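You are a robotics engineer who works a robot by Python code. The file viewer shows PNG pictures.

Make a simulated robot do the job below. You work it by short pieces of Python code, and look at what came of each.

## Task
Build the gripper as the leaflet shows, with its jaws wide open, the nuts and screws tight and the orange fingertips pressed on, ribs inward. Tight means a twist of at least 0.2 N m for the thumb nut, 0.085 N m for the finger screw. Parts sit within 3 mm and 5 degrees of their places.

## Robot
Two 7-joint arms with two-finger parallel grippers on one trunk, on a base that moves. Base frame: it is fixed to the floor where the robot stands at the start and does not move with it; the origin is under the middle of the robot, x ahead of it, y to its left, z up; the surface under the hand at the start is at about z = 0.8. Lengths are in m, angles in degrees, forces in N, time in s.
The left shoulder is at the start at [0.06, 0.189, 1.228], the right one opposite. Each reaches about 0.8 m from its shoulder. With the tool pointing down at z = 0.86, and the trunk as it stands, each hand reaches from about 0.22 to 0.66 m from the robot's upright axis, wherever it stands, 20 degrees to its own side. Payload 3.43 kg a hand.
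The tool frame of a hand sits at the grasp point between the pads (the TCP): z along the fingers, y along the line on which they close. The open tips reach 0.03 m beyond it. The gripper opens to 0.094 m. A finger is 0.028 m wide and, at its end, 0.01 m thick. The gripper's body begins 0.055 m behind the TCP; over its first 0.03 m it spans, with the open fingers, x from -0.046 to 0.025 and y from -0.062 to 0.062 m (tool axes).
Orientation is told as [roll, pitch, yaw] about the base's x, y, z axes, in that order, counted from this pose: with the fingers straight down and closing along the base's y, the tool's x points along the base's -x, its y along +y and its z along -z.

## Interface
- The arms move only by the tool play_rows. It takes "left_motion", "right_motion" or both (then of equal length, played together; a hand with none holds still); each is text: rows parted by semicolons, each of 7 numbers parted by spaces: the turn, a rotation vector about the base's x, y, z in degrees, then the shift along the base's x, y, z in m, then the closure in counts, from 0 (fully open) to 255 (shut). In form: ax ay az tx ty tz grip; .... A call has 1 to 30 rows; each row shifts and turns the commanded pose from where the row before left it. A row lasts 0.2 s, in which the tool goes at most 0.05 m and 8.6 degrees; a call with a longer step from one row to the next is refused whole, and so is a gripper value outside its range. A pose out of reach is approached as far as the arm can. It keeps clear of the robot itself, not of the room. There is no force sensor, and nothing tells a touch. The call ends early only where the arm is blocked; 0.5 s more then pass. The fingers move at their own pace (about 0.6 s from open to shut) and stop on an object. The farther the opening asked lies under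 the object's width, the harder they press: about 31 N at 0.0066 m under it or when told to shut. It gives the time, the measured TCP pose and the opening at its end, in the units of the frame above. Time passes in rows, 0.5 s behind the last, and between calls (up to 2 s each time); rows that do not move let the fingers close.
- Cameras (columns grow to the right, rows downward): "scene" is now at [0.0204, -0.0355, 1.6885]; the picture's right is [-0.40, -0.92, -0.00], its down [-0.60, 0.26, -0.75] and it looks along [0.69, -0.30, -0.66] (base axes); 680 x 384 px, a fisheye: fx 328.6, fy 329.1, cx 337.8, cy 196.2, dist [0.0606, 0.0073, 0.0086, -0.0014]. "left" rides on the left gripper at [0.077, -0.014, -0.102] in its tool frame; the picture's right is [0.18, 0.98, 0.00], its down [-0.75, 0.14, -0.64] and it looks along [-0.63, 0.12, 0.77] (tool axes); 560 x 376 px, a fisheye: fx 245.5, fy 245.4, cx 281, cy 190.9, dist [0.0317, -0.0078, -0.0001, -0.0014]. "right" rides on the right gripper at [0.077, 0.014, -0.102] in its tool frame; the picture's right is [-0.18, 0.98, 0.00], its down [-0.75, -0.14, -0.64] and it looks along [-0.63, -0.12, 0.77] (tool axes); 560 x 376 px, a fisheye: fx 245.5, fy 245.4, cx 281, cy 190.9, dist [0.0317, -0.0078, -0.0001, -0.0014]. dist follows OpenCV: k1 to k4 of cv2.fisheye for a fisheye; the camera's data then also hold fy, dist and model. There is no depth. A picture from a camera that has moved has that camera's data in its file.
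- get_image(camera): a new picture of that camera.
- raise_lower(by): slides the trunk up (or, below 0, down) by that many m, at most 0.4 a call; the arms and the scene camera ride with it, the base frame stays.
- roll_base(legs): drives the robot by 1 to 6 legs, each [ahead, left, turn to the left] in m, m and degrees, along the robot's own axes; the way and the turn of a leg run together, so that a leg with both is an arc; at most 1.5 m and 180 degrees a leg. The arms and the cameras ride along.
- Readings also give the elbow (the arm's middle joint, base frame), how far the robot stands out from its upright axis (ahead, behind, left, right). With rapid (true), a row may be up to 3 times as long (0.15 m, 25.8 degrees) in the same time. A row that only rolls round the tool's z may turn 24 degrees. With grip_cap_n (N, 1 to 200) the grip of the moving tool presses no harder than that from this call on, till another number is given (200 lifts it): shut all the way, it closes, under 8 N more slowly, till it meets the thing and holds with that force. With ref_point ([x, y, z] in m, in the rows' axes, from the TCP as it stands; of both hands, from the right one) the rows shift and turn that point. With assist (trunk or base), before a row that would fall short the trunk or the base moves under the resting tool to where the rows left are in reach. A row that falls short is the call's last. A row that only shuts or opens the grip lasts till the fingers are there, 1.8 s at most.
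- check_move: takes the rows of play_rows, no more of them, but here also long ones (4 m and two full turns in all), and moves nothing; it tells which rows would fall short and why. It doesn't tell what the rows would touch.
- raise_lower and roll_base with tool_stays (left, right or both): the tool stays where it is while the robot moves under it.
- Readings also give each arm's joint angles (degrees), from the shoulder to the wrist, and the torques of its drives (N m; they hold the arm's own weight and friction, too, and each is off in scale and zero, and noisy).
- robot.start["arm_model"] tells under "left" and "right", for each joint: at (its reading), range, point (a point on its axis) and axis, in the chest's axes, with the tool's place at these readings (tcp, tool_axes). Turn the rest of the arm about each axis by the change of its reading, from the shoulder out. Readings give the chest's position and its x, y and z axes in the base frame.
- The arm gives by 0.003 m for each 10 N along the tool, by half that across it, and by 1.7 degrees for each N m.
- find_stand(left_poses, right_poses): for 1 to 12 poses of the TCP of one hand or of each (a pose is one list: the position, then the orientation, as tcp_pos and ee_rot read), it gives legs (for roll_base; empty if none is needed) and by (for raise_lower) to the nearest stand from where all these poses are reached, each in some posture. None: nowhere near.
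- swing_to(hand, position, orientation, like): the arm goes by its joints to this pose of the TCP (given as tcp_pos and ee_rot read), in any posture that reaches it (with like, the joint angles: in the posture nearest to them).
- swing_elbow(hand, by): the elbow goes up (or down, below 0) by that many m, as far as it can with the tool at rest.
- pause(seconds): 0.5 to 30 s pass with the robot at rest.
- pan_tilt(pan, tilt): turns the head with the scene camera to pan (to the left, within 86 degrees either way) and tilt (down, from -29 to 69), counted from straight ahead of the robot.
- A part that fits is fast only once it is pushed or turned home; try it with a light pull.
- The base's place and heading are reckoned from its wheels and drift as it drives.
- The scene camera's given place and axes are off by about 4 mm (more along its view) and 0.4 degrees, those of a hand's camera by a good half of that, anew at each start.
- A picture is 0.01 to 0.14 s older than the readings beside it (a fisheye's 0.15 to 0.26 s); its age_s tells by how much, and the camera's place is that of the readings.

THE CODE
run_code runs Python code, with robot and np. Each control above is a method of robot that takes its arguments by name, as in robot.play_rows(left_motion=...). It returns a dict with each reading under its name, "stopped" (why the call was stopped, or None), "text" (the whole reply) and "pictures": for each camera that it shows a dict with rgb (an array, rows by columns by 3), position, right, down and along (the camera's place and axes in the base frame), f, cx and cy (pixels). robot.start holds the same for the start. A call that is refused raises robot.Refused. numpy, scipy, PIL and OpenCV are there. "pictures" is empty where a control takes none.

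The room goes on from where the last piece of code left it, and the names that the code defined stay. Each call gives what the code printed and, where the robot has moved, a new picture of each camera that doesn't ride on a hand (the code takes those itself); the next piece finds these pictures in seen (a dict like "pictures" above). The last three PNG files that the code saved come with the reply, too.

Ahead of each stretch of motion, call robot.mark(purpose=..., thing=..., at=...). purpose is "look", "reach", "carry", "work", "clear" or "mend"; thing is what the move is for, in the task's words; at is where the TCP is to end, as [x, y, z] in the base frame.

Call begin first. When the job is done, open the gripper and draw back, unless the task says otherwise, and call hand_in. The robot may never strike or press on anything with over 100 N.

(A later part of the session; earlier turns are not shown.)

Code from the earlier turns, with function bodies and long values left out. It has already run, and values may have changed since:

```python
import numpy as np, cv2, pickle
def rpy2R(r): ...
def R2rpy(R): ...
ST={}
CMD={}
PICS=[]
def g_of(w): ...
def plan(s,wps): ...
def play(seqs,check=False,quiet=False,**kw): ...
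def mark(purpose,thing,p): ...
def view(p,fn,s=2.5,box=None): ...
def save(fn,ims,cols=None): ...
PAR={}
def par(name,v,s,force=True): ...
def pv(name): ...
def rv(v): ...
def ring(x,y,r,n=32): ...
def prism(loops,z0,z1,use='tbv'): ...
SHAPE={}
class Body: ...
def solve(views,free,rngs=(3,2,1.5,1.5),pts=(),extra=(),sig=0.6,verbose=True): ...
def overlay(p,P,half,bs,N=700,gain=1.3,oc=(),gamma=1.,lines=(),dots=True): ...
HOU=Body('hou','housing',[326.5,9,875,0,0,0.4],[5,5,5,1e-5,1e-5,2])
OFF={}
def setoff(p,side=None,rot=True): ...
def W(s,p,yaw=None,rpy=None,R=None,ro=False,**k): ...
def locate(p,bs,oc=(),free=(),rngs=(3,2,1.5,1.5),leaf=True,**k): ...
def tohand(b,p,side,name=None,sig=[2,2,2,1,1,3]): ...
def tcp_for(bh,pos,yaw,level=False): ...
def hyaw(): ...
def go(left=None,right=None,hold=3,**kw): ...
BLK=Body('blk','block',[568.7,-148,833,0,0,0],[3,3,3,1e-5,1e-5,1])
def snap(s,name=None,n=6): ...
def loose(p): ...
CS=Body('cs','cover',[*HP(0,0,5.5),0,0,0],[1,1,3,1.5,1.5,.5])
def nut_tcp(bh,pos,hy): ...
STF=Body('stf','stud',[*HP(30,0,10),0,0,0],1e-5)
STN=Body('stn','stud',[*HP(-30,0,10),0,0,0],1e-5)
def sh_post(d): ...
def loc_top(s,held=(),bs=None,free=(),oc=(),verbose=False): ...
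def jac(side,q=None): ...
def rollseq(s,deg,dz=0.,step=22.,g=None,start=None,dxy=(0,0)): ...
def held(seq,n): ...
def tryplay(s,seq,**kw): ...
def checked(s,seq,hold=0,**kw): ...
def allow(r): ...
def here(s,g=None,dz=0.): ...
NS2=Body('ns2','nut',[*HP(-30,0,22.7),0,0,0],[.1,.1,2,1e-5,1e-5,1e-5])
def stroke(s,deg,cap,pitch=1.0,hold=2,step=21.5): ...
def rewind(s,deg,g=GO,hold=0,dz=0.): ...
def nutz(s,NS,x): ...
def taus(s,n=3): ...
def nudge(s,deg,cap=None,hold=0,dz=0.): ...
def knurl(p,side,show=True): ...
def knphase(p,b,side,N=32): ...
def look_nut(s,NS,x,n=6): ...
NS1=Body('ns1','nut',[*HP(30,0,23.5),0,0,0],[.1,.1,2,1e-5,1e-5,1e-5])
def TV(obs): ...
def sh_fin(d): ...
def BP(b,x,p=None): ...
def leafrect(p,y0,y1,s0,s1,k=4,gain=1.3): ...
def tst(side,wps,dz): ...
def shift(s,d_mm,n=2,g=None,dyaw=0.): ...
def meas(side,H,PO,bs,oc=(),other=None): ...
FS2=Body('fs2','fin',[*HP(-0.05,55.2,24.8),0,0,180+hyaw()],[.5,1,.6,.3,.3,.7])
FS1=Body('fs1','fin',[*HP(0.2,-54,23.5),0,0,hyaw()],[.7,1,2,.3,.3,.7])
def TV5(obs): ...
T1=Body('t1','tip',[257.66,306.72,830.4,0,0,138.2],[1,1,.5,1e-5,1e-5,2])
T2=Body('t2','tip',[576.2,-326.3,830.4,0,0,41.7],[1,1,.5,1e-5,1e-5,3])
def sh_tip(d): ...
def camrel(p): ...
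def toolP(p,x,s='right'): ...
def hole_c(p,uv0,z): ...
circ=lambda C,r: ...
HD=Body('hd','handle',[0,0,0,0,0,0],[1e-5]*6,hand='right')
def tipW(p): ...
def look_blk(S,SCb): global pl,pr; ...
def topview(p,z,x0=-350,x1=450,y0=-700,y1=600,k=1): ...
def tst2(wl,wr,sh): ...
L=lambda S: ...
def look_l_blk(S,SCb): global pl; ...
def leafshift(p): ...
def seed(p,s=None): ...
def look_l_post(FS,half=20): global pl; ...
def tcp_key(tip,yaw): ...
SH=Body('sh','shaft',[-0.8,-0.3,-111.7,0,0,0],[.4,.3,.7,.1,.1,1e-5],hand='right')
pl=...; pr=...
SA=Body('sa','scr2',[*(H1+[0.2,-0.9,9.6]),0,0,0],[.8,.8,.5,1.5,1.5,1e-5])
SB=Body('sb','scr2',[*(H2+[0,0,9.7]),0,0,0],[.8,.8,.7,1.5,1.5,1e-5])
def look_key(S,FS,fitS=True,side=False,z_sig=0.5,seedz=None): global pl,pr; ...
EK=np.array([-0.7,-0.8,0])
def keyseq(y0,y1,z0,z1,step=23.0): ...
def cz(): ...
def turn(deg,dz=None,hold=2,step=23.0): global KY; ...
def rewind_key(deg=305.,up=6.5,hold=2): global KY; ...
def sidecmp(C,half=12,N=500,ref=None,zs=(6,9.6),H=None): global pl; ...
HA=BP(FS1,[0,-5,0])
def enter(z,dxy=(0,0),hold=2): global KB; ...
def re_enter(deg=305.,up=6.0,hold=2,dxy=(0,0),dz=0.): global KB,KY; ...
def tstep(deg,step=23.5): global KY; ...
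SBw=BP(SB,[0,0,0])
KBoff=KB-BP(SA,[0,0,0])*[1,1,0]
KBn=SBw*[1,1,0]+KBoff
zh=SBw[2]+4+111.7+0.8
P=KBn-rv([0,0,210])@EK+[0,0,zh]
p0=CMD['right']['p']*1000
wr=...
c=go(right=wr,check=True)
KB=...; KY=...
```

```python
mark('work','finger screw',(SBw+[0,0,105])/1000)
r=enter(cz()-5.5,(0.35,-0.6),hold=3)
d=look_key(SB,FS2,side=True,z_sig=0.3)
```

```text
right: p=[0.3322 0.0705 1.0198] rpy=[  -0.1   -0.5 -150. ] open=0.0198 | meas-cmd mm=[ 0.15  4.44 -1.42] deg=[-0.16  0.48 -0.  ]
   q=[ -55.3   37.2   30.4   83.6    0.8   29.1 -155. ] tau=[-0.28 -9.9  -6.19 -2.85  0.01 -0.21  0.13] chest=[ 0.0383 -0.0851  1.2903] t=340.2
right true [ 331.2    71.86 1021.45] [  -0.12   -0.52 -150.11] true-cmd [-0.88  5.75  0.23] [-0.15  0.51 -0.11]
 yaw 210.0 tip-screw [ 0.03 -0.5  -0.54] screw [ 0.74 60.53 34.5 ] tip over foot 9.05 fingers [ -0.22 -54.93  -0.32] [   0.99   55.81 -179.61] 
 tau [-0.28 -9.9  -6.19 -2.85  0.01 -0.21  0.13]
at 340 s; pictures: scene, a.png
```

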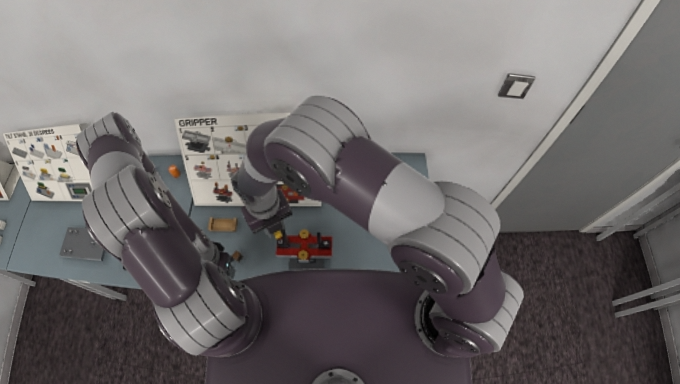

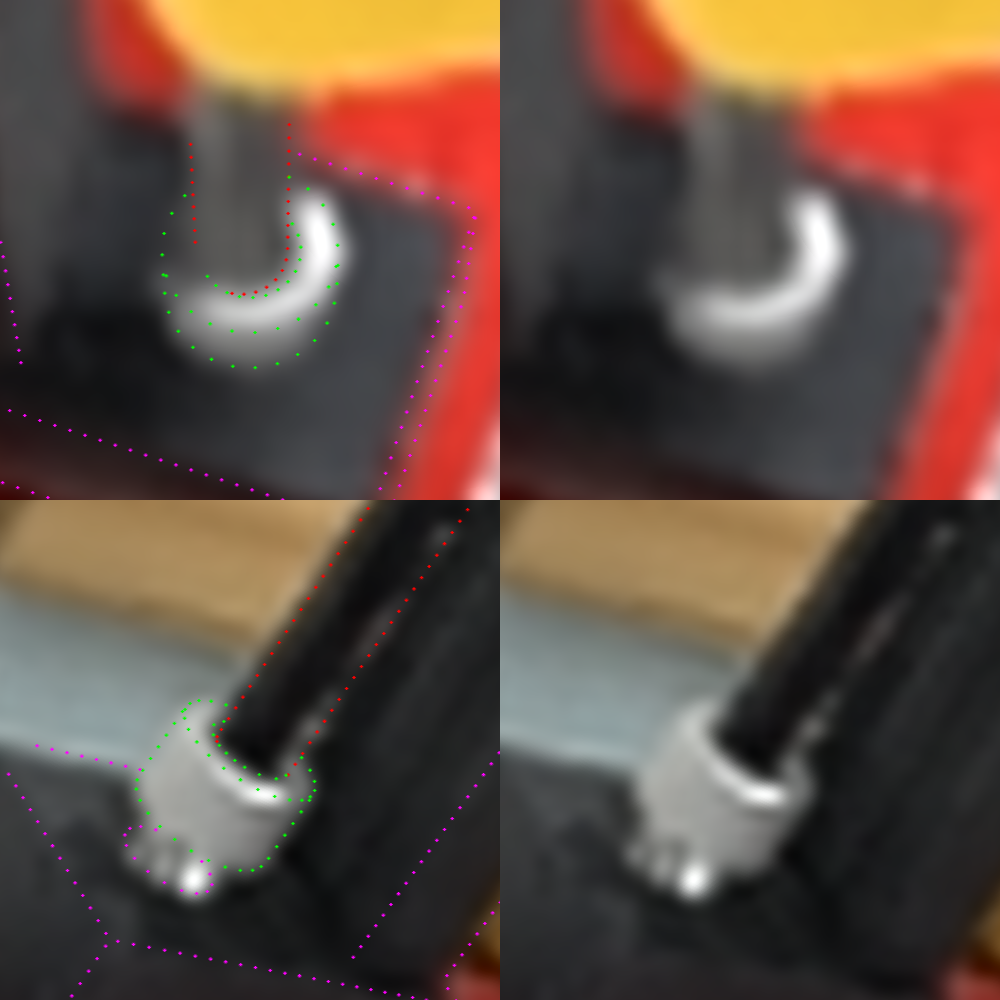

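```python
KB=KB+[0,0.3,0]
r=turn(72,dz=0.3,hold=2,step=12)
d=look_key(SB,FS2,side=True,z_sig=0.3)
```

```text
right: p=[0.3295 0.071  1.0193] rpy=[ -0.2  -0.5 137.8] open=0.0198 | meas-cmd mm=[-1.68  3.72 -2.22] deg=[ 0.48  0.24 -0.2 ]
   q=[-55.5  36.9  30.5  84.1   0.8  28.1 -82.7] tau=[ -0.31 -11.19  -6.86  -3.07  -0.07  -0.25   0.13] chest=[ 0.0384 -0.0848  1.2902] t=342.0
right true [ 330.37   72.12 1021.1 ] [ -0.16  -0.45 137.98] true-cmd [-0.86  4.8  -0.43] [ 0.42  0.22 -0.03]
 yaw 138.0 tip-screw [-0.09 -0.15 -0.81] screw [ 0.84 60.59 34.42] tip over foot 8.7 fingers [ -0.28 -54.81  -0.23] [   1.22   55.57 -179.66] 
 tau [ -0.31 -11.19  -6.86  -3.07  -0.07  -0.25   0.13]
at 342 s; pictures: scene, a.png
```

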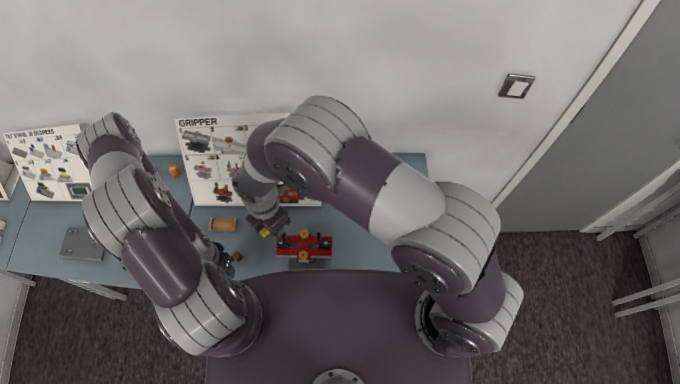

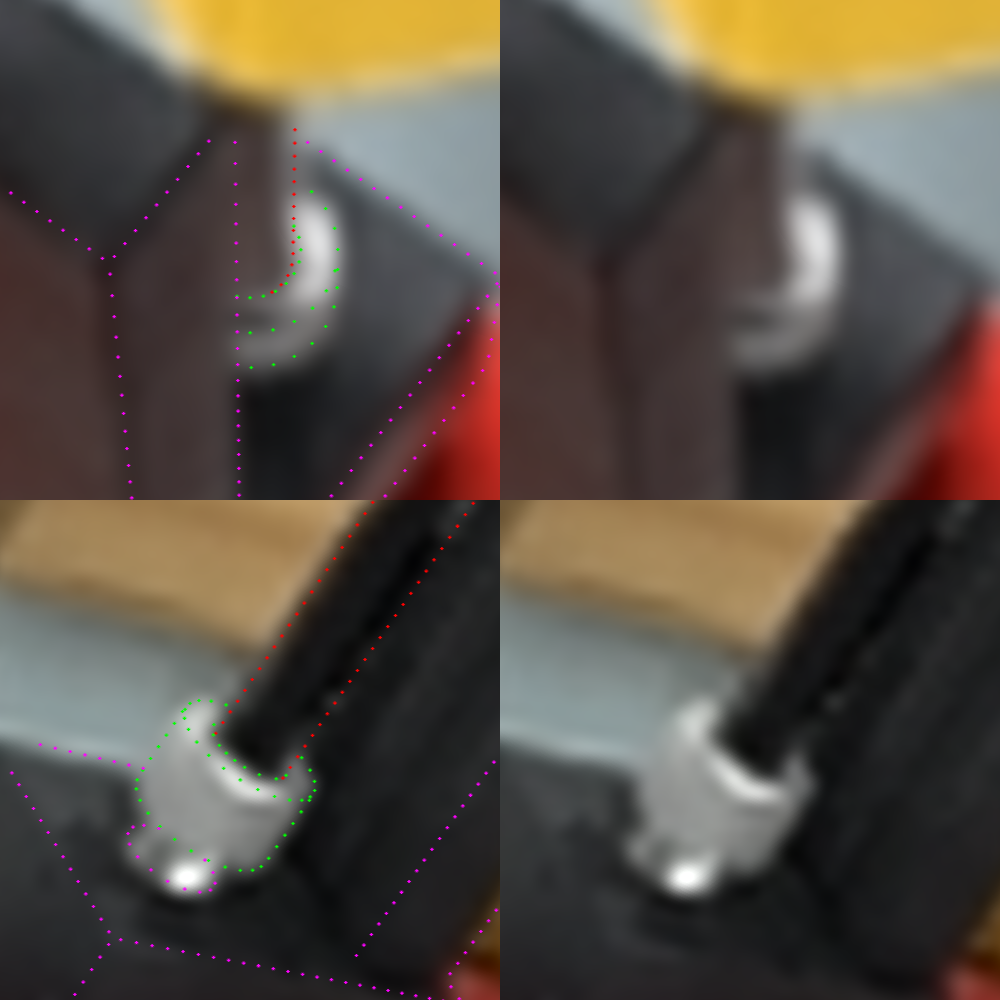

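```python
r=turn(233,dz=-1.0,hold=2,step=21.5)
d=look_key(SB,FS2,side=True,z_sig=0.8)
```

```text
right: p=[0.3316 0.0693 1.0166] rpy=[ -0.4  -0.6 -95. ] open=0.0198 | meas-cmd mm=[-1.38  2.66 -3.92] deg=[-0.56  0.45 -0.  ]
   q=[-55.4  37.5  30.9  82.9   0.2  29.2 150.6] tau=[ -0.53 -12.45  -8.65  -3.93  -0.04  -0.03   0.13] chest=[ 0.0388 -0.0848  1.2902] t=344.6
right true [ 331.89   72.11 1016.43] [ -0.38  -0.54 -95.03] true-cmd [-1.13  5.43 -4.09] [-0.51  0.43 -0.03]
 yaw -95.0 tip-screw [ 0.07 -0.95 -5.17] screw [ 0.77 60.71 34.12] tip over foot 4.04 fingers [ -0.32 -54.8   -0.38] [   1.05   55.62 -179.61] 
 tau [ -0.53 -12.45  -8.65  -3.93  -0.04  -0.03   0.13]
at 345 s; pictures: scene, a.png
```

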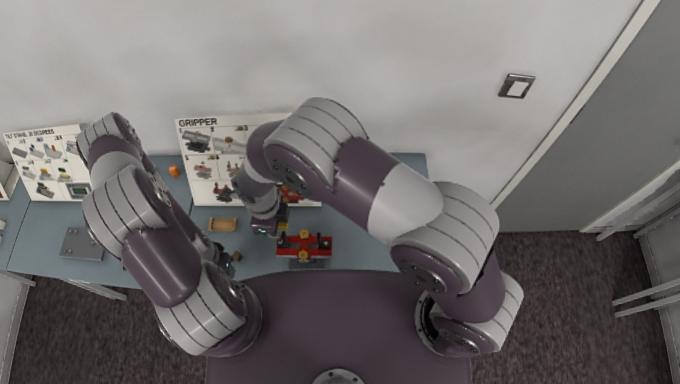

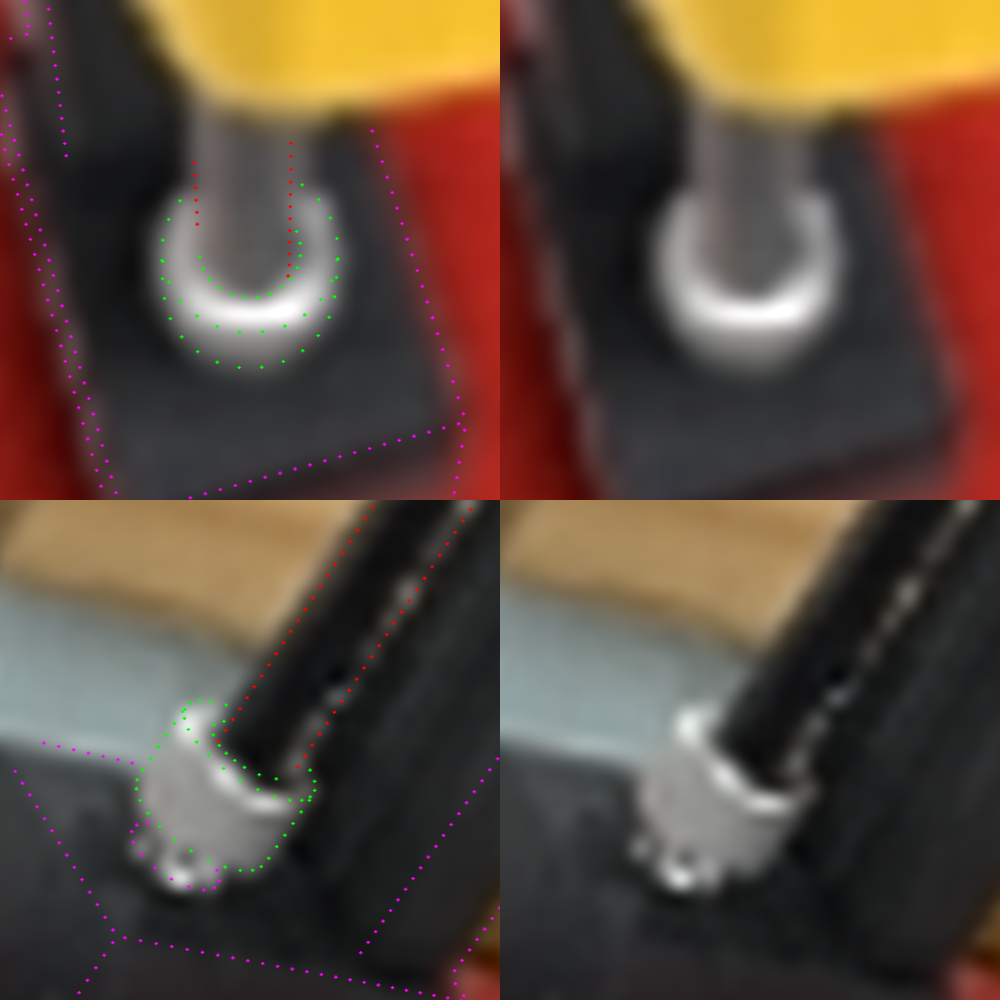

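```python
r=re_enter(up=5.0,dz=-1.0,dxy=(0,0.2)); pv('Bsb')[2]-=0.3
d=look_key(SB,FS2,side=True,z_sig=0.5)
```

```text
right: p=[0.3314 0.0697 1.017 ] rpy=[  -0.2   -0.8 -150. ] open=0.0198 | meas-cmd mm=[-0.68  3.07 -2.52] deg=[-0.23  0.79 -0.  ]
   q=[ -55.2   37.4   31.2   82.7    1.1   29.2 -155.3] tau=[ -0.22 -10.85  -7.08  -3.08   0.05   0.05   0.1 ] chest=[ 0.0385 -0.085   1.2903] t=348.7
right true [ 331.87   72.27 1018.06] [  -0.18   -0.75 -150.12] true-cmd [-0.21  5.66 -1.46] [-0.22  0.74 -0.12]
 yaw 210.0 tip-screw [ 0.15 -0.27 -3.27] screw [ 0.85 60.58 33.84] tip over foot 5.67 fingers [ -0.24 -54.98  -0.57] [   1.     55.82 -179.64] 
 tau [ -0.22 -10.85  -7.08  -3.08   0.05   0.05   0.1 ]
at 349 s; pictures: scene, a.png
```

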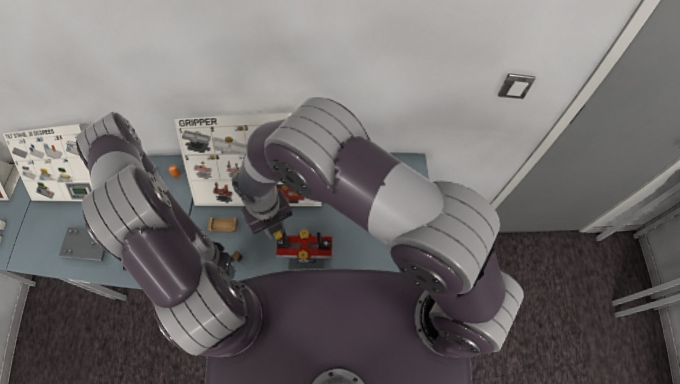

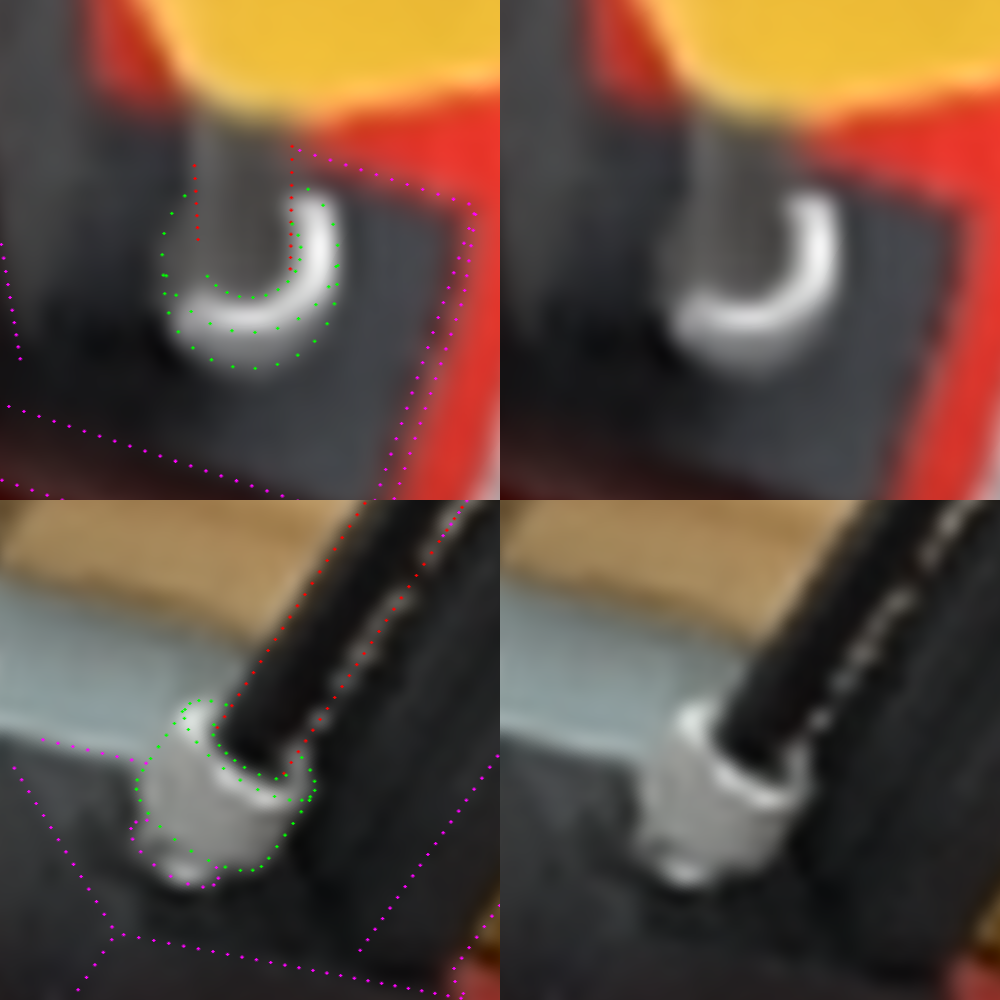

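```python
KB=KB+[-0.1,0.15,0]
for k in range(3):
    r=turn(305,dz=-0.83,hold=0,step=23.5)
    if ST['right']['tau'][6]>0.26: print('torque up'); break
    r=re_enter(up=5.7); pv('Bsb')[2]-=0.83
    d=look_key(SB,FS2,side=True,z_sig=0.3)
    if d[2]>-2.3: print('not seated'); break
```

```text
right: p=[0.3327 0.0702 1.0162] rpy=[ -0.4  -0.7 -95.3] open=0.0198 | meas-cmd mm=[-0.22  3.13 -2.49] deg=[-0.66  0.46 -0.3 ]
   q=[-55.5  37.5  31.6  81.8  -0.1  29.8 151.2] tau=[ -0.61 -10.29  -7.29  -3.6    0.11  -0.23   0.08] chest=[ 0.0384 -0.085   1.2903] t=351.8
right: p=[0.3304 0.0696 1.016 ] rpy=[  -0.4   -0.5 -150.5] open=0.0198 | meas-cmd mm=[-1.57  2.81 -2.69] deg=[ 0.1   0.63 -0.5 ]
   q=[ -55.2   37.    32.    82.4    1.3   28.9 -155.1] tau=[ -0.32 -10.71  -7.24  -3.16   0.     0.04   0.16] chest=[ 0.0384 -0.085   1.2903] t=355.8
right true [ 331.27   71.77 1017.1 ] [  -0.34   -0.59 -150.48] true-cmd [-0.71  5.01 -1.59] [ 0.01  0.68 -0.48]
 yaw 210.0 tip-screw [-0.42 -0.22 -3.39] screw [ 0.92 60.47 33.01] tip over foot 4.72 fingers [ -0.25 -54.88  -0.7 ] [   0.98   55.83 -179.49] 
 tau [ -0.32 -10.71  -7.24  -3.16   0.     0.04   0.16]
right: p=[0.3311 0.0708 1.0157] rpy=[ -0.1  -0.6 -95.1] open=0.0198 | meas-cmd mm=[-1.78  3.75 -2.16] deg=[-0.59  0.15 -0.1 ]
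   q=[-55.6  37.2  32.3  81.7  -0.3  29.4 151.2] tau=[ -0.72 -10.86  -7.36  -3.46   0.08  -0.28   0.13] chest=[ 0.0385 -0.0852  1.2902] t=358.8
right: p=[0.3303 0.0697 1.0147] rpy=[  -0.4   -0.5 -150.1] open=0.0198 | meas-cmd mm=[-1.72  2.94 -3.16] deg=[ 0.1   0.63 -0.1 ]
   q=[ -55.3   36.8   32.5   82.1    1.1   28.6 -155.2] tau=[ -0.17 -11.15  -7.43  -3.53   0.12  -0.24   0.07] chest=[ 0.0384 -0.0851  1.2903] t=362.9
right true [ 331.27   71.77 1016.38] [  -0.35   -0.41 -150.13] true-cmd [-0.71  5.02 -1.48] [ 0.1   0.53 -0.13]
 yaw 210.0 tip-screw [-0.17 -0.13 -3.24] screw [ 0.96 60.57 32.14] tip over foot 3.99 fingers [ -0.29 -54.92  -0.87] [   1.14   55.87 -179.45] 
 tau [ -0.17 -11.15  -7.43  -3.53   0.12  -0.24   0.07]
right: p=[0.3329 0.0705 1.0152] rpy=[ -0.2  -0.7 -95. ] open=0.0198 | meas-cmd mm=[-0.05  3.51 -1.83] deg=[-0.68  0.26 -0.  ]
   q=[-55.5  37.3  32.5  81.2  -0.2  29.5 151. ] tau=[ -0.68 -10.64  -6.73  -3.28   0.06  -0.63   0.15] chest=[ 0.0383 -0.0853  1.2903] t=366.0
right: p=[0.3312 0.0704 1.0143] rpy=[  -0.4   -0.5 -150.7] open=0.0198 | meas-cmd mm=[-0.8   3.6  -2.73] deg=[ 0.1   0.63 -0.7 ]
   q=[ -55.2   36.8   32.8   81.7    1.2   28.8 -154.8] tau=[ -0.4  -10.94  -7.54  -3.46   0.13  -0.16   0.09] chest=[ 0.0385 -0.0851  1.2903] t=370.0
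right true [ 331.31   71.75 1015.6 ] [  -0.37   -0.45 -150.64] true-cmd [-0.67  5.   -1.43] [ 0.09  0.58 -0.65]
 yaw 210.0 tip-screw [-0.23 -0.15 -3.24] screw [ 0.99 60.56 31.35] tip over foot 3.2 fingers [ -0.33 -54.89  -0.92] [   1.13   55.87 -179.45] 
 tau [ -0.4  -10.94  -7.54  -3.46   0.13  -0.16   0.09]
at 370 s; pictures: scene, a.png
```

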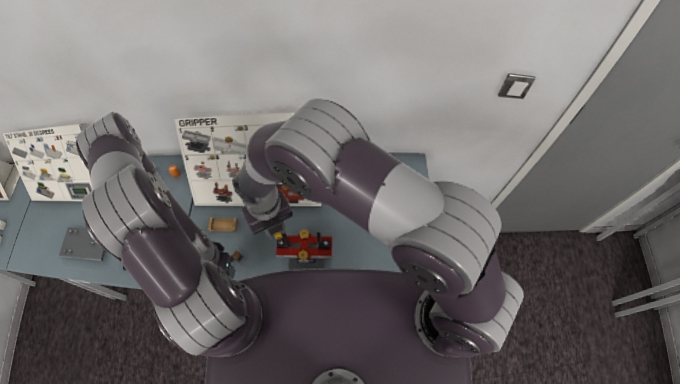

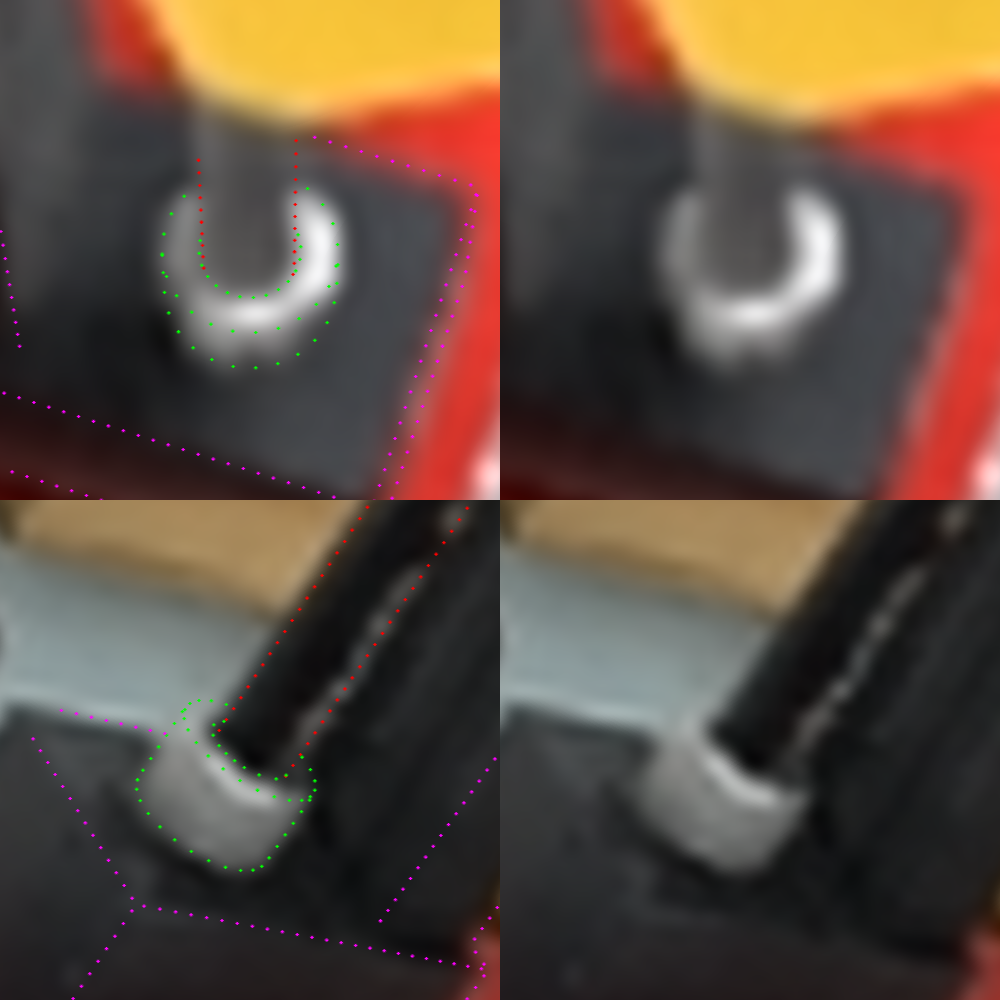

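```python
t=tstep(184)
for dg in(46,46,23,21):
    if t>0.255: break
    t=tstep(dg)
d=look_key(SB,FS2,side=True,z_sig=0.6)
```

```text
turn 184 -> yaw 26: tau7 0.11 tau5 0.17 tau6 -0.47 lag 0.00 open 0.0198 dz -2.5 tau2 -10.08
turn 46 -> yaw -20: tau7 0.16 tau5 0.20 tau6 -0.54 lag 0.10 open 0.0198 dz -2.4 tau2 -10.42
turn 46 -> yaw -66: tau7 0.21 tau5 0.20 tau6 -0.38 lag -0.30 open 0.0198 dz -1.2 tau2 -9.96
turn 23 -> yaw -89: tau7 0.26 tau5 0.19 tau6 -0.52 lag -0.10 open 0.0198 dz -3.4 tau2 -10.33
right true [ 332.29   71.79 1013.51] [ -0.41  -0.44 -88.26] true-cmd [-0.71  4.68 -2.77] [-0.45  0.4   0.74]
 yaw -89.0 tip-screw [ 0.37 -1.14 -5.05] screw [ 0.83 60.66 31.08] tip over foot 1.12 fingers [ -0.38 -54.95  -1.  ] [   0.99   55.64 -179.9 ] 
 tau [ -0.4  -10.33  -6.97  -3.4    0.19  -0.52   0.26]
at 374 s; pictures: scene, a.png
```

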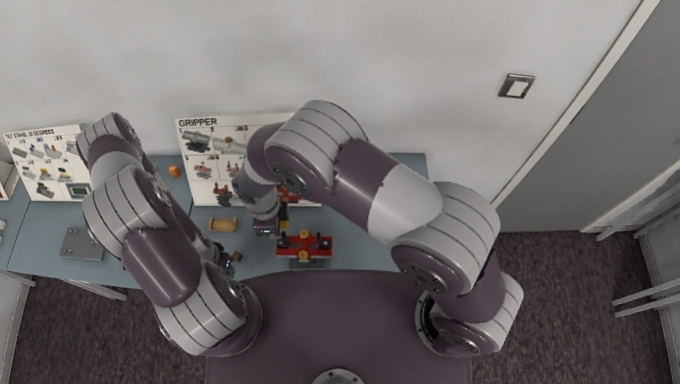

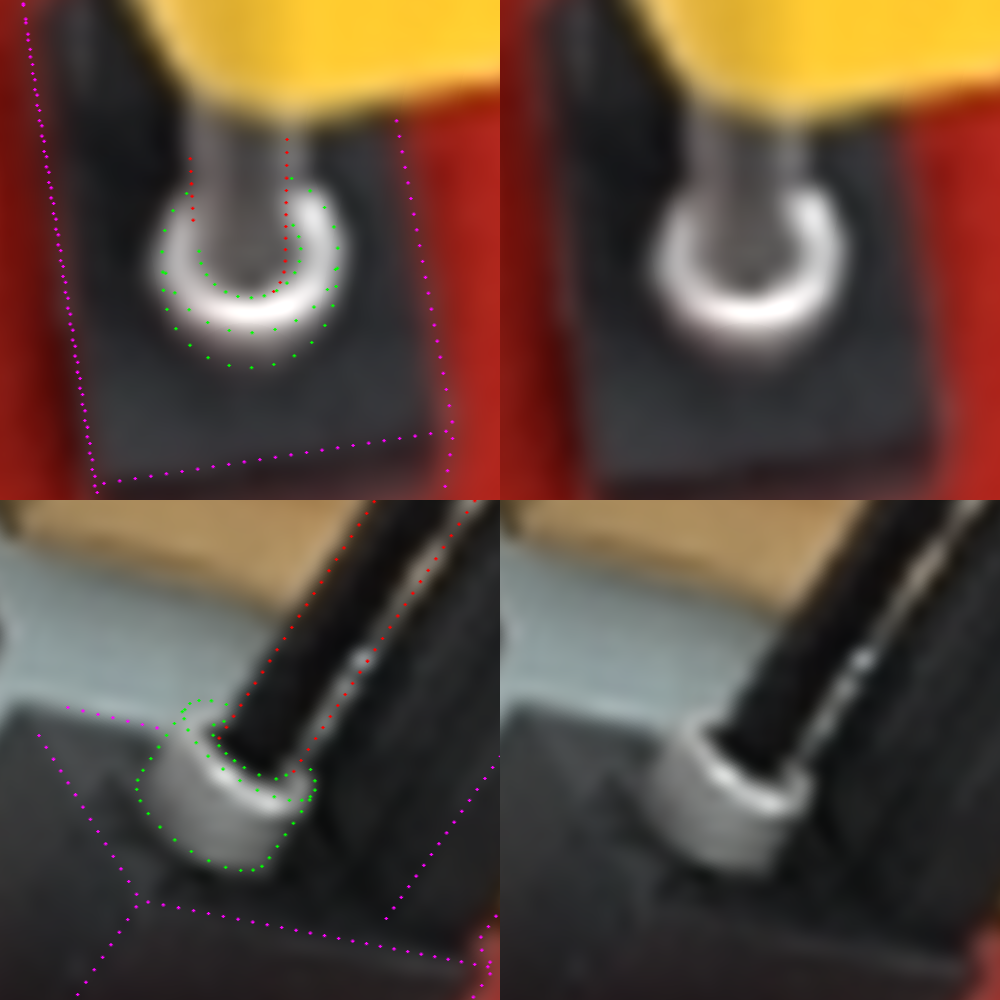

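```python
t=tstep(20)
```

```text
turn 20 -> yaw -109: tau7 0.30 tau5 0.14 tau6 -0.55 lag 0.00 open 0.0198 dz -1.9 tau2 -8.96
at 375 s; pictures: scene
```

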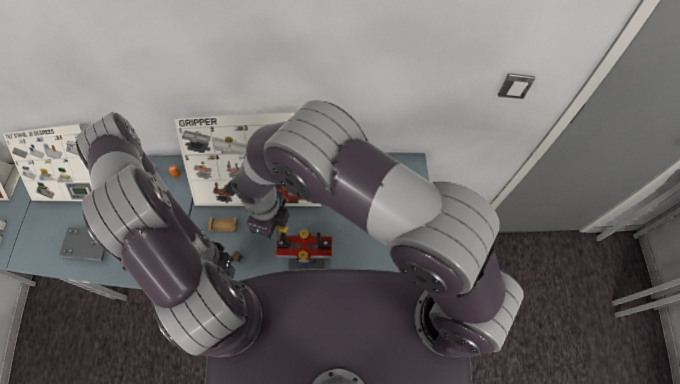

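```python
SHAPE['hole']=lambda d:[prism([ring(0,0,d[0]+6,12),ring(0,0,d[0],24)[::-1]],-0.1,0,['','t'])]; par('Dhole',[3.3],[.5],True)
HO=Body('ho','hole',[570.2,-198,831.4,0,0,0],[.7,.7,1e-5,1e-5,1e-5,1e-5])
PN={p['name']:p for p in PICS}
solve([(PN[n],[HO],[]) for n in('left132','left134','right104')],['Bho','Dhole'],rngs=(2,1.5,1.2)); HK=BP(HO,[0,0,0]); print(HK,pv('Dhole'))
OFF['right']=(np.array([-1.2,4.3,-1.5]),OFF['right'][1])
KH=HK+[0,0,8+111.7]-np.array([0.71,-0.28,0])
p0=CMD['right']['p']; R0=CMD['right']['R']
seq=[(p0+[0,0,0.003],rpy2R([0,0,KY+3]),255),(p0+[0,0,0.008],rpy2R([0,0,KY+3]),255)]+[(p0+[0,0,0.008+0.0018*k],rpy2R([0,0,KY+3+23.5*k]),255) for k in range(1,5)]
keep=dict(CMD['right']); CMD['right']=dict(p=seq[-1][0],R=seq[-1][1],g=255)
seq+=plan('right',[W('right',(385,55,1030),12,n=3),W('right',(475,-85,1000),46,n=4),W('right',KH+[-8,10,18],79,n=4),W('right',KH,90,n=3)]); CMD['right']=keep
GT1=BP(T1,[0,0.4,0]); GT1[2]=843.
sl=plan('left',[dict(n=6),W('left',GT1+[0,-12,40],-36,n=4,g=g_of(0.032)),W('left',GT1+[0,0,22],-41.9,n=2),W('left',GT1,-41.9,n=3,ro=True)])
c=play({'right':seq,'left':sl},check=True)
if 'every row' in c['text']:
    mark('carry','hex key',(KH-[0,0,35])/1000)
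    n=max(len(seq),len(sl))+3
    r=play({'right':held(seq,n-len(seq)),'left':held(sl,n-len(sl))})
    pr=snap('right'); pl=snap('left'); seed(pr); seed(pl)
    locate(pr,[BLK,HOU,CS,HO],[STF,STN,HD,SH,FS1,FS2,NS1,NS2],rngs=(3,2,1.5,1.2)); setoff(pr); print('tip-hole',tipW(pr)-HK)
    pl['margin']=0.5; locate(pl,[T1,HOU,CS],[STF,STN,FS1,FS2,NS1,NS2],rngs=(3,2,1.5,1.2)); setoff(pl); print('tip1 in hand',tohand(T1,pl,'left',name='tmp') and pv('Btmp'))
    save('a.png',[overlay(pr,HK,14,[SH,HO],700,gain=1.3,oc=[HD]),overlay(pl,BP(T1,[0,0,-15]),35,[T1],700,gain=1.5)]); view(pl,'b.png')
```

```text
left132/ho n=24 med=0.04 | left134/ho n=24 med=0.10 | right104/ho n=24 med=0.27
[ 570.1806 -198.0424  831.4   ] [3.5198]
every row is in reach
Traceback (most recent call last):
  File "code177", line 17, in <module>
    r=play({'right':held(seq,n-len(seq)),'left':held(sl,n-len(sl))})
  File "code8", line 52, in play
    r=robot.play_rows(**a,**kw); upd(r)
Refused: row 12 steps farther than a row can; nothing moved
at 375 s; pictures: scene
```

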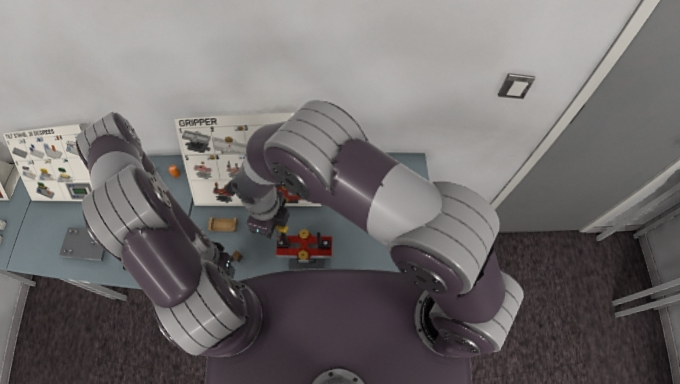

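```python
seq=seq[:6]
keep=dict(CMD['right']); CMD['right']=dict(p=seq[-1][0],R=seq[-1][1],g=255)
seq+=plan('right',[W('right',(385,55,1030),11,n=3),W('right',(475,-85,1000),48,n=5),W('right',KH+[-8,10,18],80,n=4),W('right',KH,90,n=3)]); CMD['right']=keep
print(max(np.linalg.norm(seq[i+1][0]-seq[i][0]) for i in range(len(seq)-1)))
c=play({'right':seq,'left':sl},check=True)
if 'every row' in c['text']:
    mark('carry','hex key',(KH-[0,0,35])/1000)
    n=max(len(seq),len(sl))+3
    r=play({'right':held(seq,n-len(seq)),'left':held(sl,n-len(sl))})
    pr=snap('right'); pl=snap('left'); seed(pr); seed(pl)
    locate(pr,[BLK,HOU,CS,HO],[STF,STN,HD,SH,FS1,FS2,NS1,NS2],rngs=(3,2,1.5,1.2)); setoff(pr); print('tip-hole',tipW(pr)-HK)
    pl['margin']=0.5; locate(pl,[T1,HOU,CS],[STF,STN,FS1,FS2,NS1,NS2],rngs=(3,2,1.5,1.2)); setoff(pl); print('tip1 in hand',tohand(T1,pl,'left',name='tmp') and pv('Btmp'))
    save('a.png',[overlay(pr,HK,14,[SH,HO],700,gain=1.3,oc=[HD]),overlay(pl,BP(T1,[0,0,-15]),35,[T1],700,gain=1.5)]); view(pl,'b.png')
```

```text
0.0425897132957619
every row is in reach
right: p=[ 0.5711 -0.1992  0.9459] rpy=[-0.4 -0.3 89.8] open=0.0198 | meas-cmd mm=[ 0.44  2.86 -6.7 ] deg=[ 0.3 -0.4 -0.2]
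   q=[ -8.5  57.8  26.   62.5   0.6  33.1 -81.5] tau=[ -0.48 -14.44  -9.1   -4.16  -0.04   0.17   0.13] chest=[ 0.0391 -0.0865  1.291 ] t=380.0
left: p=[0.2593 0.3047 0.8404] rpy=[ -0.1   0.2 -42.3] open=0.0321 | meas-cmd mm=[-0.43  0.12 -2.23] deg=[-0.11  0.45  0.1 ]
   q=[ 50.6  62.3  32.4 100.4   0.6 -15.2 -93.7] tau=[ -0.28 -11.9   -5.54   0.74   0.05   0.09  -0.05] chest=[ 0.0391 -0.0865  1.291 ] t=380.0
right174/blk n=77 med=0.12 | right174/hou n=126 med=0.24 | right174/cs n=202 med=0.25 | right174/ho n=17 med=0.19
right true [ 569.51 -199.07  947.32] [-0.39 -0.34 90.  ] true-cmd [-1.16  2.99 -5.28] [ 0.34 -0.39  0.  ]
tip-hole [ 0.3987 -1.1725  4.2224]
left175/t1 n=137 med=0.30 | left175/hou n=40 med=0.31 | left175/cs n=30 med=0.47
left true [258.4  307.09 840.89] [ -0.1    0.16 -42.1 ] true-cmd [-1.37  2.51 -1.74] [-0.14  0.42  0.31]
tip1 in hand [  -0.3923   -0.7447  -10.0785    0.1002   -0.1563 -179.8375]
at 380 s; pictures: scene, a.png, b.png
```

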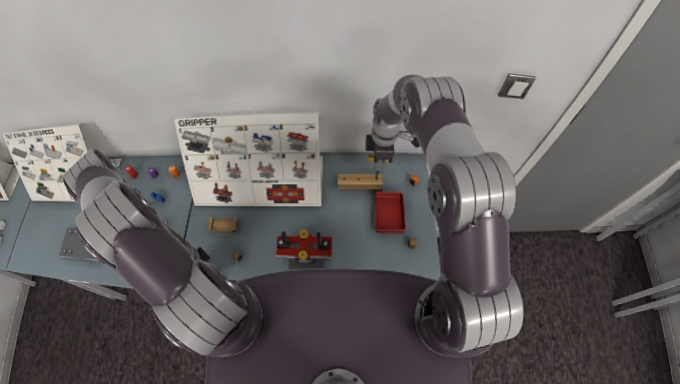

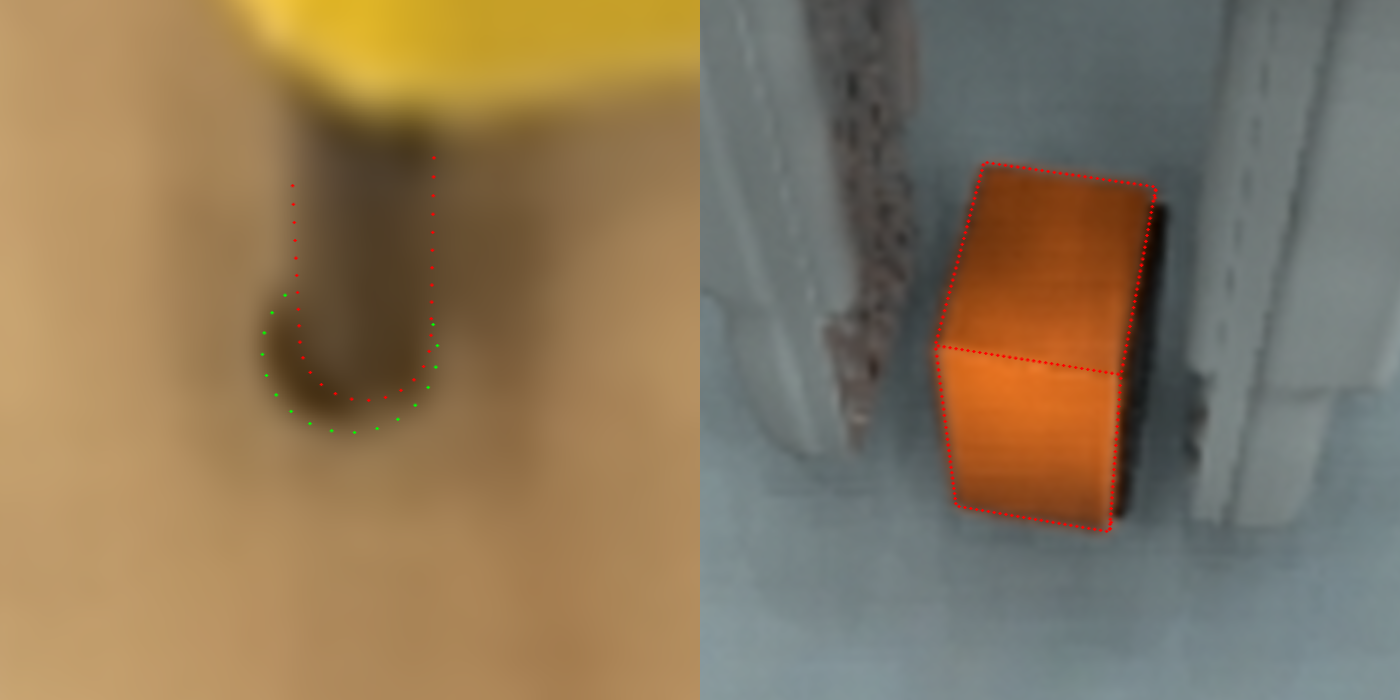

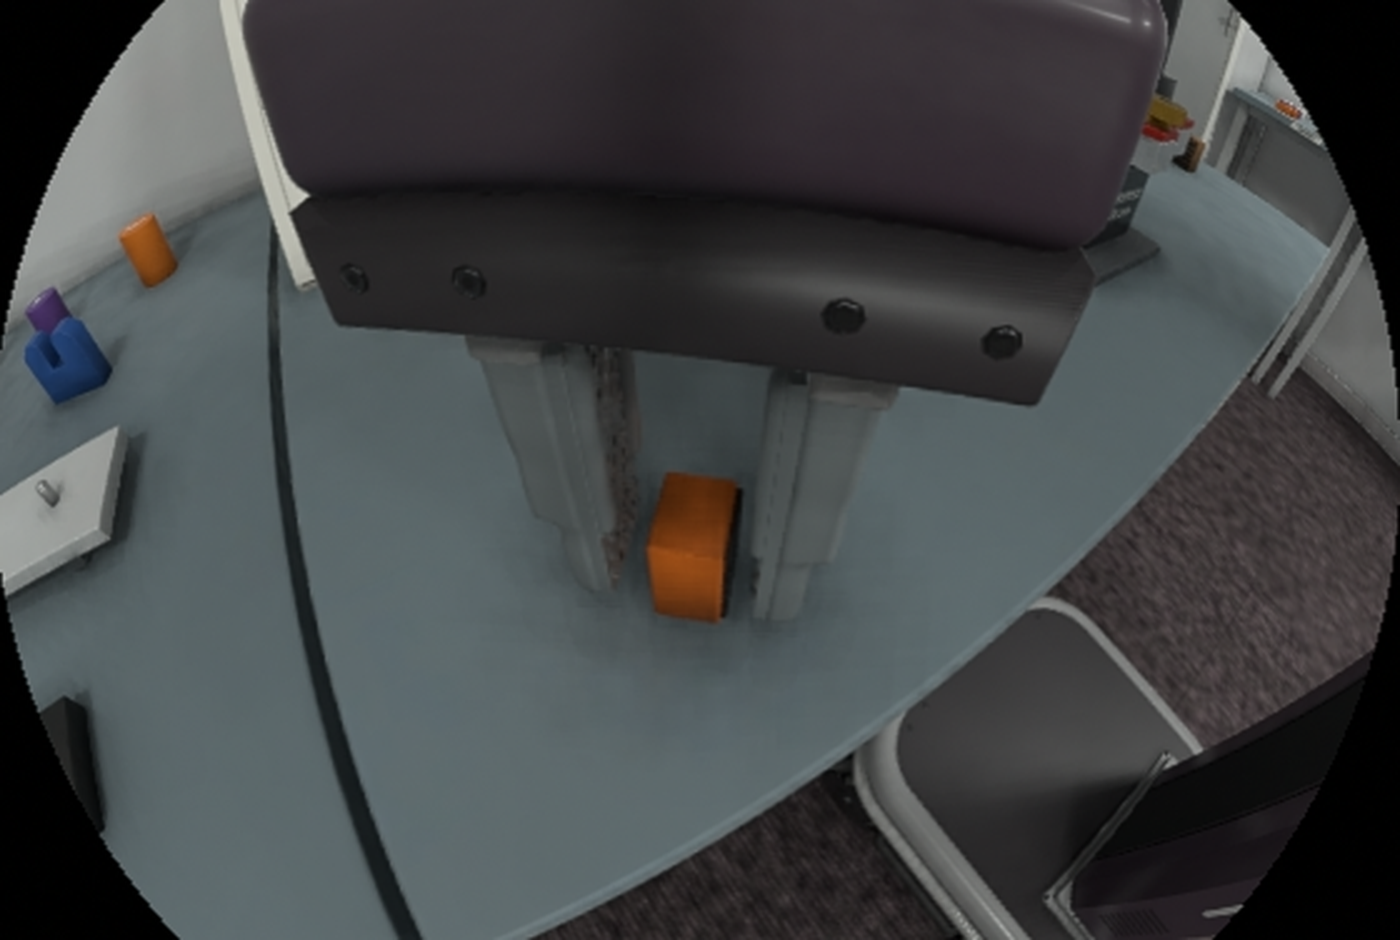

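```python
dl=rv([0,0,-42])@np.array([-0.3,-1.1,0])
r=go(right=[shift('right',[-0.3,1.0,-2.0],n=1),shift('right',[0,0,-6.5],n=2)],left=[shift('left',dl+[0,0,1.2],n=1),dict(n=1),dict(g=255,n=1)],hold=3,grip_cap_n=200)
pr=snap('right'); pl=snap('left'); seed(pr); seed(pl)
locate(pr,[BLK,HOU,CS],[STF,STN,HD,SH,FS1,FS2,NS1,NS2],rngs=(2,1.5,1.2)); setoff(pr); print('tip-hole',tipW(pr)-HK)
T1H=tohand(T1,pl,'left',sig=[.8,.8,.5,.5,.7,.7]); pl['margin']=0.
solve([(pl,[T1H],[])],['B'+T1H.name],rngs=(3,2,1.5,1.2)); print(pv('B'+T1H.name),PAR['B'+T1H.name]['sd'])
save('a.png',[overlay(pr,HK,14,[SH,HO],700,gain=1.3,oc=[HD]),overlay(pl,BP(T1,[0,0,-15]),35,[T1H],700,gain=1.5)])
```

```text
left: p=[0.2584 0.3048 0.8425] rpy=[ -0.2   0.2 -42. ] open=0.0182 | meas-cmd mm=[-0.41  0.85 -1.33] deg=[-0.19  0.51  0.4 ]
   q=[ 50.6  62.1  32.5 100.6   0.6 -15.1 -93.7] tau=[ -0.42 -11.82  -5.6    0.71   0.11   0.11  -0.01] chest=[ 0.0391 -0.0863  1.291 ] t=381.2
right: p=[ 0.569  -0.1989  0.9379] rpy=[-0.4 -0.3 89.8] open=0.0198 | meas-cmd mm=[-1.35  2.14 -6.2 ] deg=[ 0.3 -0.4 -0.2]
   q=[ -8.7  59.1  26.   61.7   0.5  32.6 -81.3] tau=[ -0.08 -14.88  -8.8   -4.03   0.     0.07   0.12] chest=[ 0.0391 -0.0863  1.291 ] t=381.2
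right176/blk n=78 med=0.13 | right176/hou n=133 med=0.24 | right176/cs n=200 med=0.22
right true [ 568.71 -198.06  938.91] [-0.41 -0.31 89.87] true-cmd [-1.66  3.   -5.19] [ 0.31 -0.41 -0.13]
tip-hole [-0.3808 -0.2228 -4.1877]
left177/t1H n=59 med=0.18
[  -0.496     0.3933  -10.8134    0.2927    0.1076 -180.1157] [0.2566 0.1925 0.4011 0.3861 0.2754 0.5826]
at 381 s; pictures: scene, a.png
```

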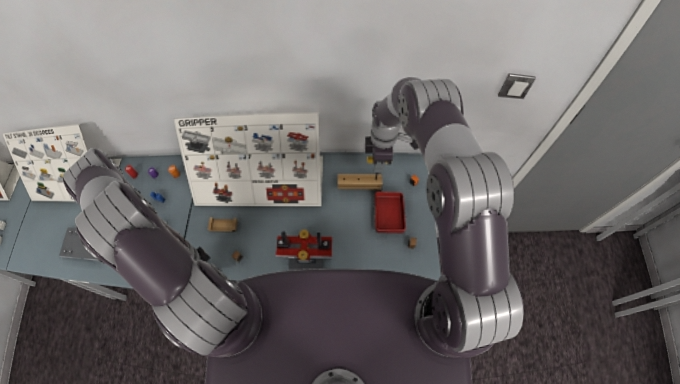

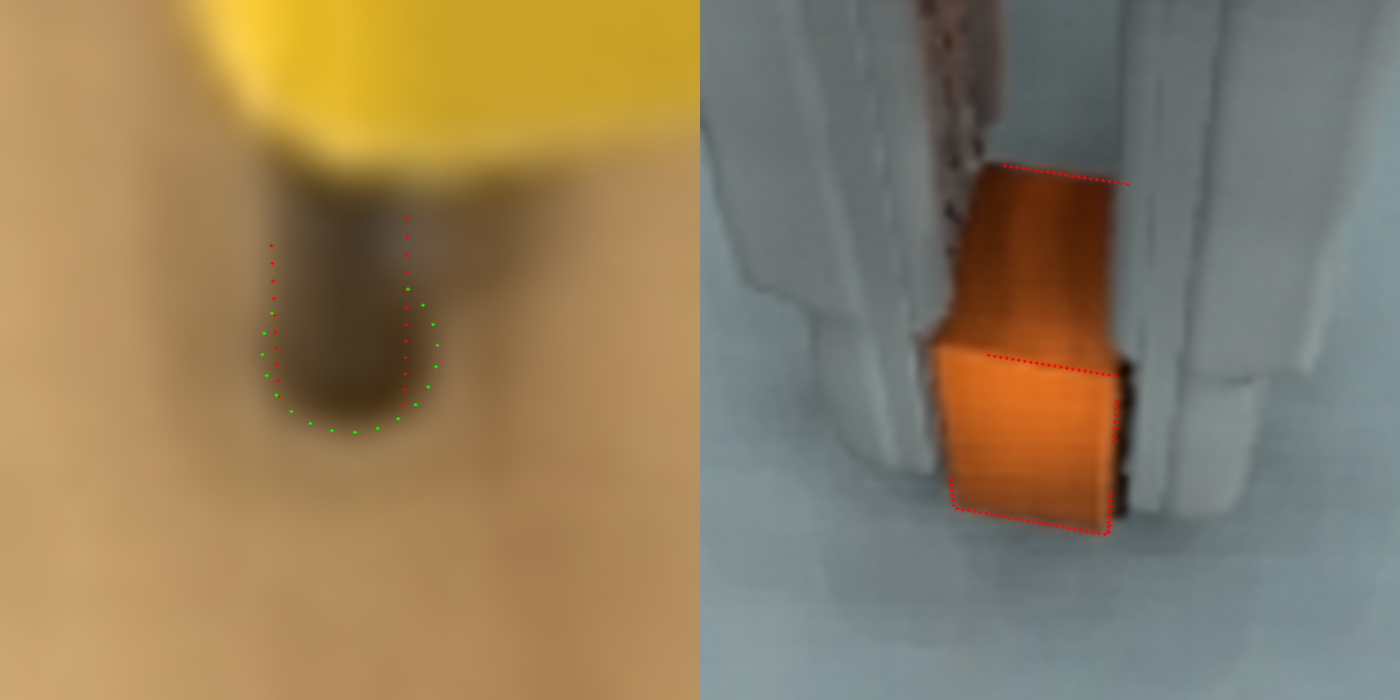

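```python
TB2=BP(FS2,[0,12.25,63.6+8+32.4]); tpl,Rl=tcp_for(T1H,TB2,180+hyaw()); print(tpl,R2rpy(Rl))
GT2=BP(T2,[0,0.65,0]); GT2[2]=843.
mark('carry','hex key',(KH-[0,0,35.5])/1000)
wl=[W('left',GT1+[2,-3,28],-41,n=2),W('left',(290,245,925),-26,n=3)]
r=go(right=[shift('right',[0.25,0.1,-23.2],n=4),dict(n=1)],left=wl,hold=0)
```

```text
[ 331.9108   55.5253 1015.545 ] [0.     0.     0.0789]
left: p=[0.2898 0.244  0.9269] rpy=[ -0.5   0.4 -25.5] open=0.0182 | meas-cmd mm=[-1.55  1.49  0.16] deg=[-0.28  0.58  0.5 ]
   q=[ 35.5  44.5  33.6 116.2   0.4 -13.9 -61.8] tau=[ -0.19 -10.4   -6.16   0.39   0.08   0.19  -0.03] chest=[ 0.0391 -0.0862  1.291 ] t=382.8
right: p=[ 0.5684 -0.1969  0.9145] rpy=[-0.4 -0.3 89.8] open=0.0198 | meas-cmd mm=[-2.25  4.1  -6.4 ] deg=[ 0.3 -0.4 -0.2]
   q=[ -8.8  63.1  25.7  59.    0.5  31.6 -81.1] tau=[ -0.18 -14.67  -8.96  -4.18  -0.05   0.17   0.14] chest=[ 0.0391 -0.0862  1.291 ] t=382.8
at 383 s; pictures: scene
```

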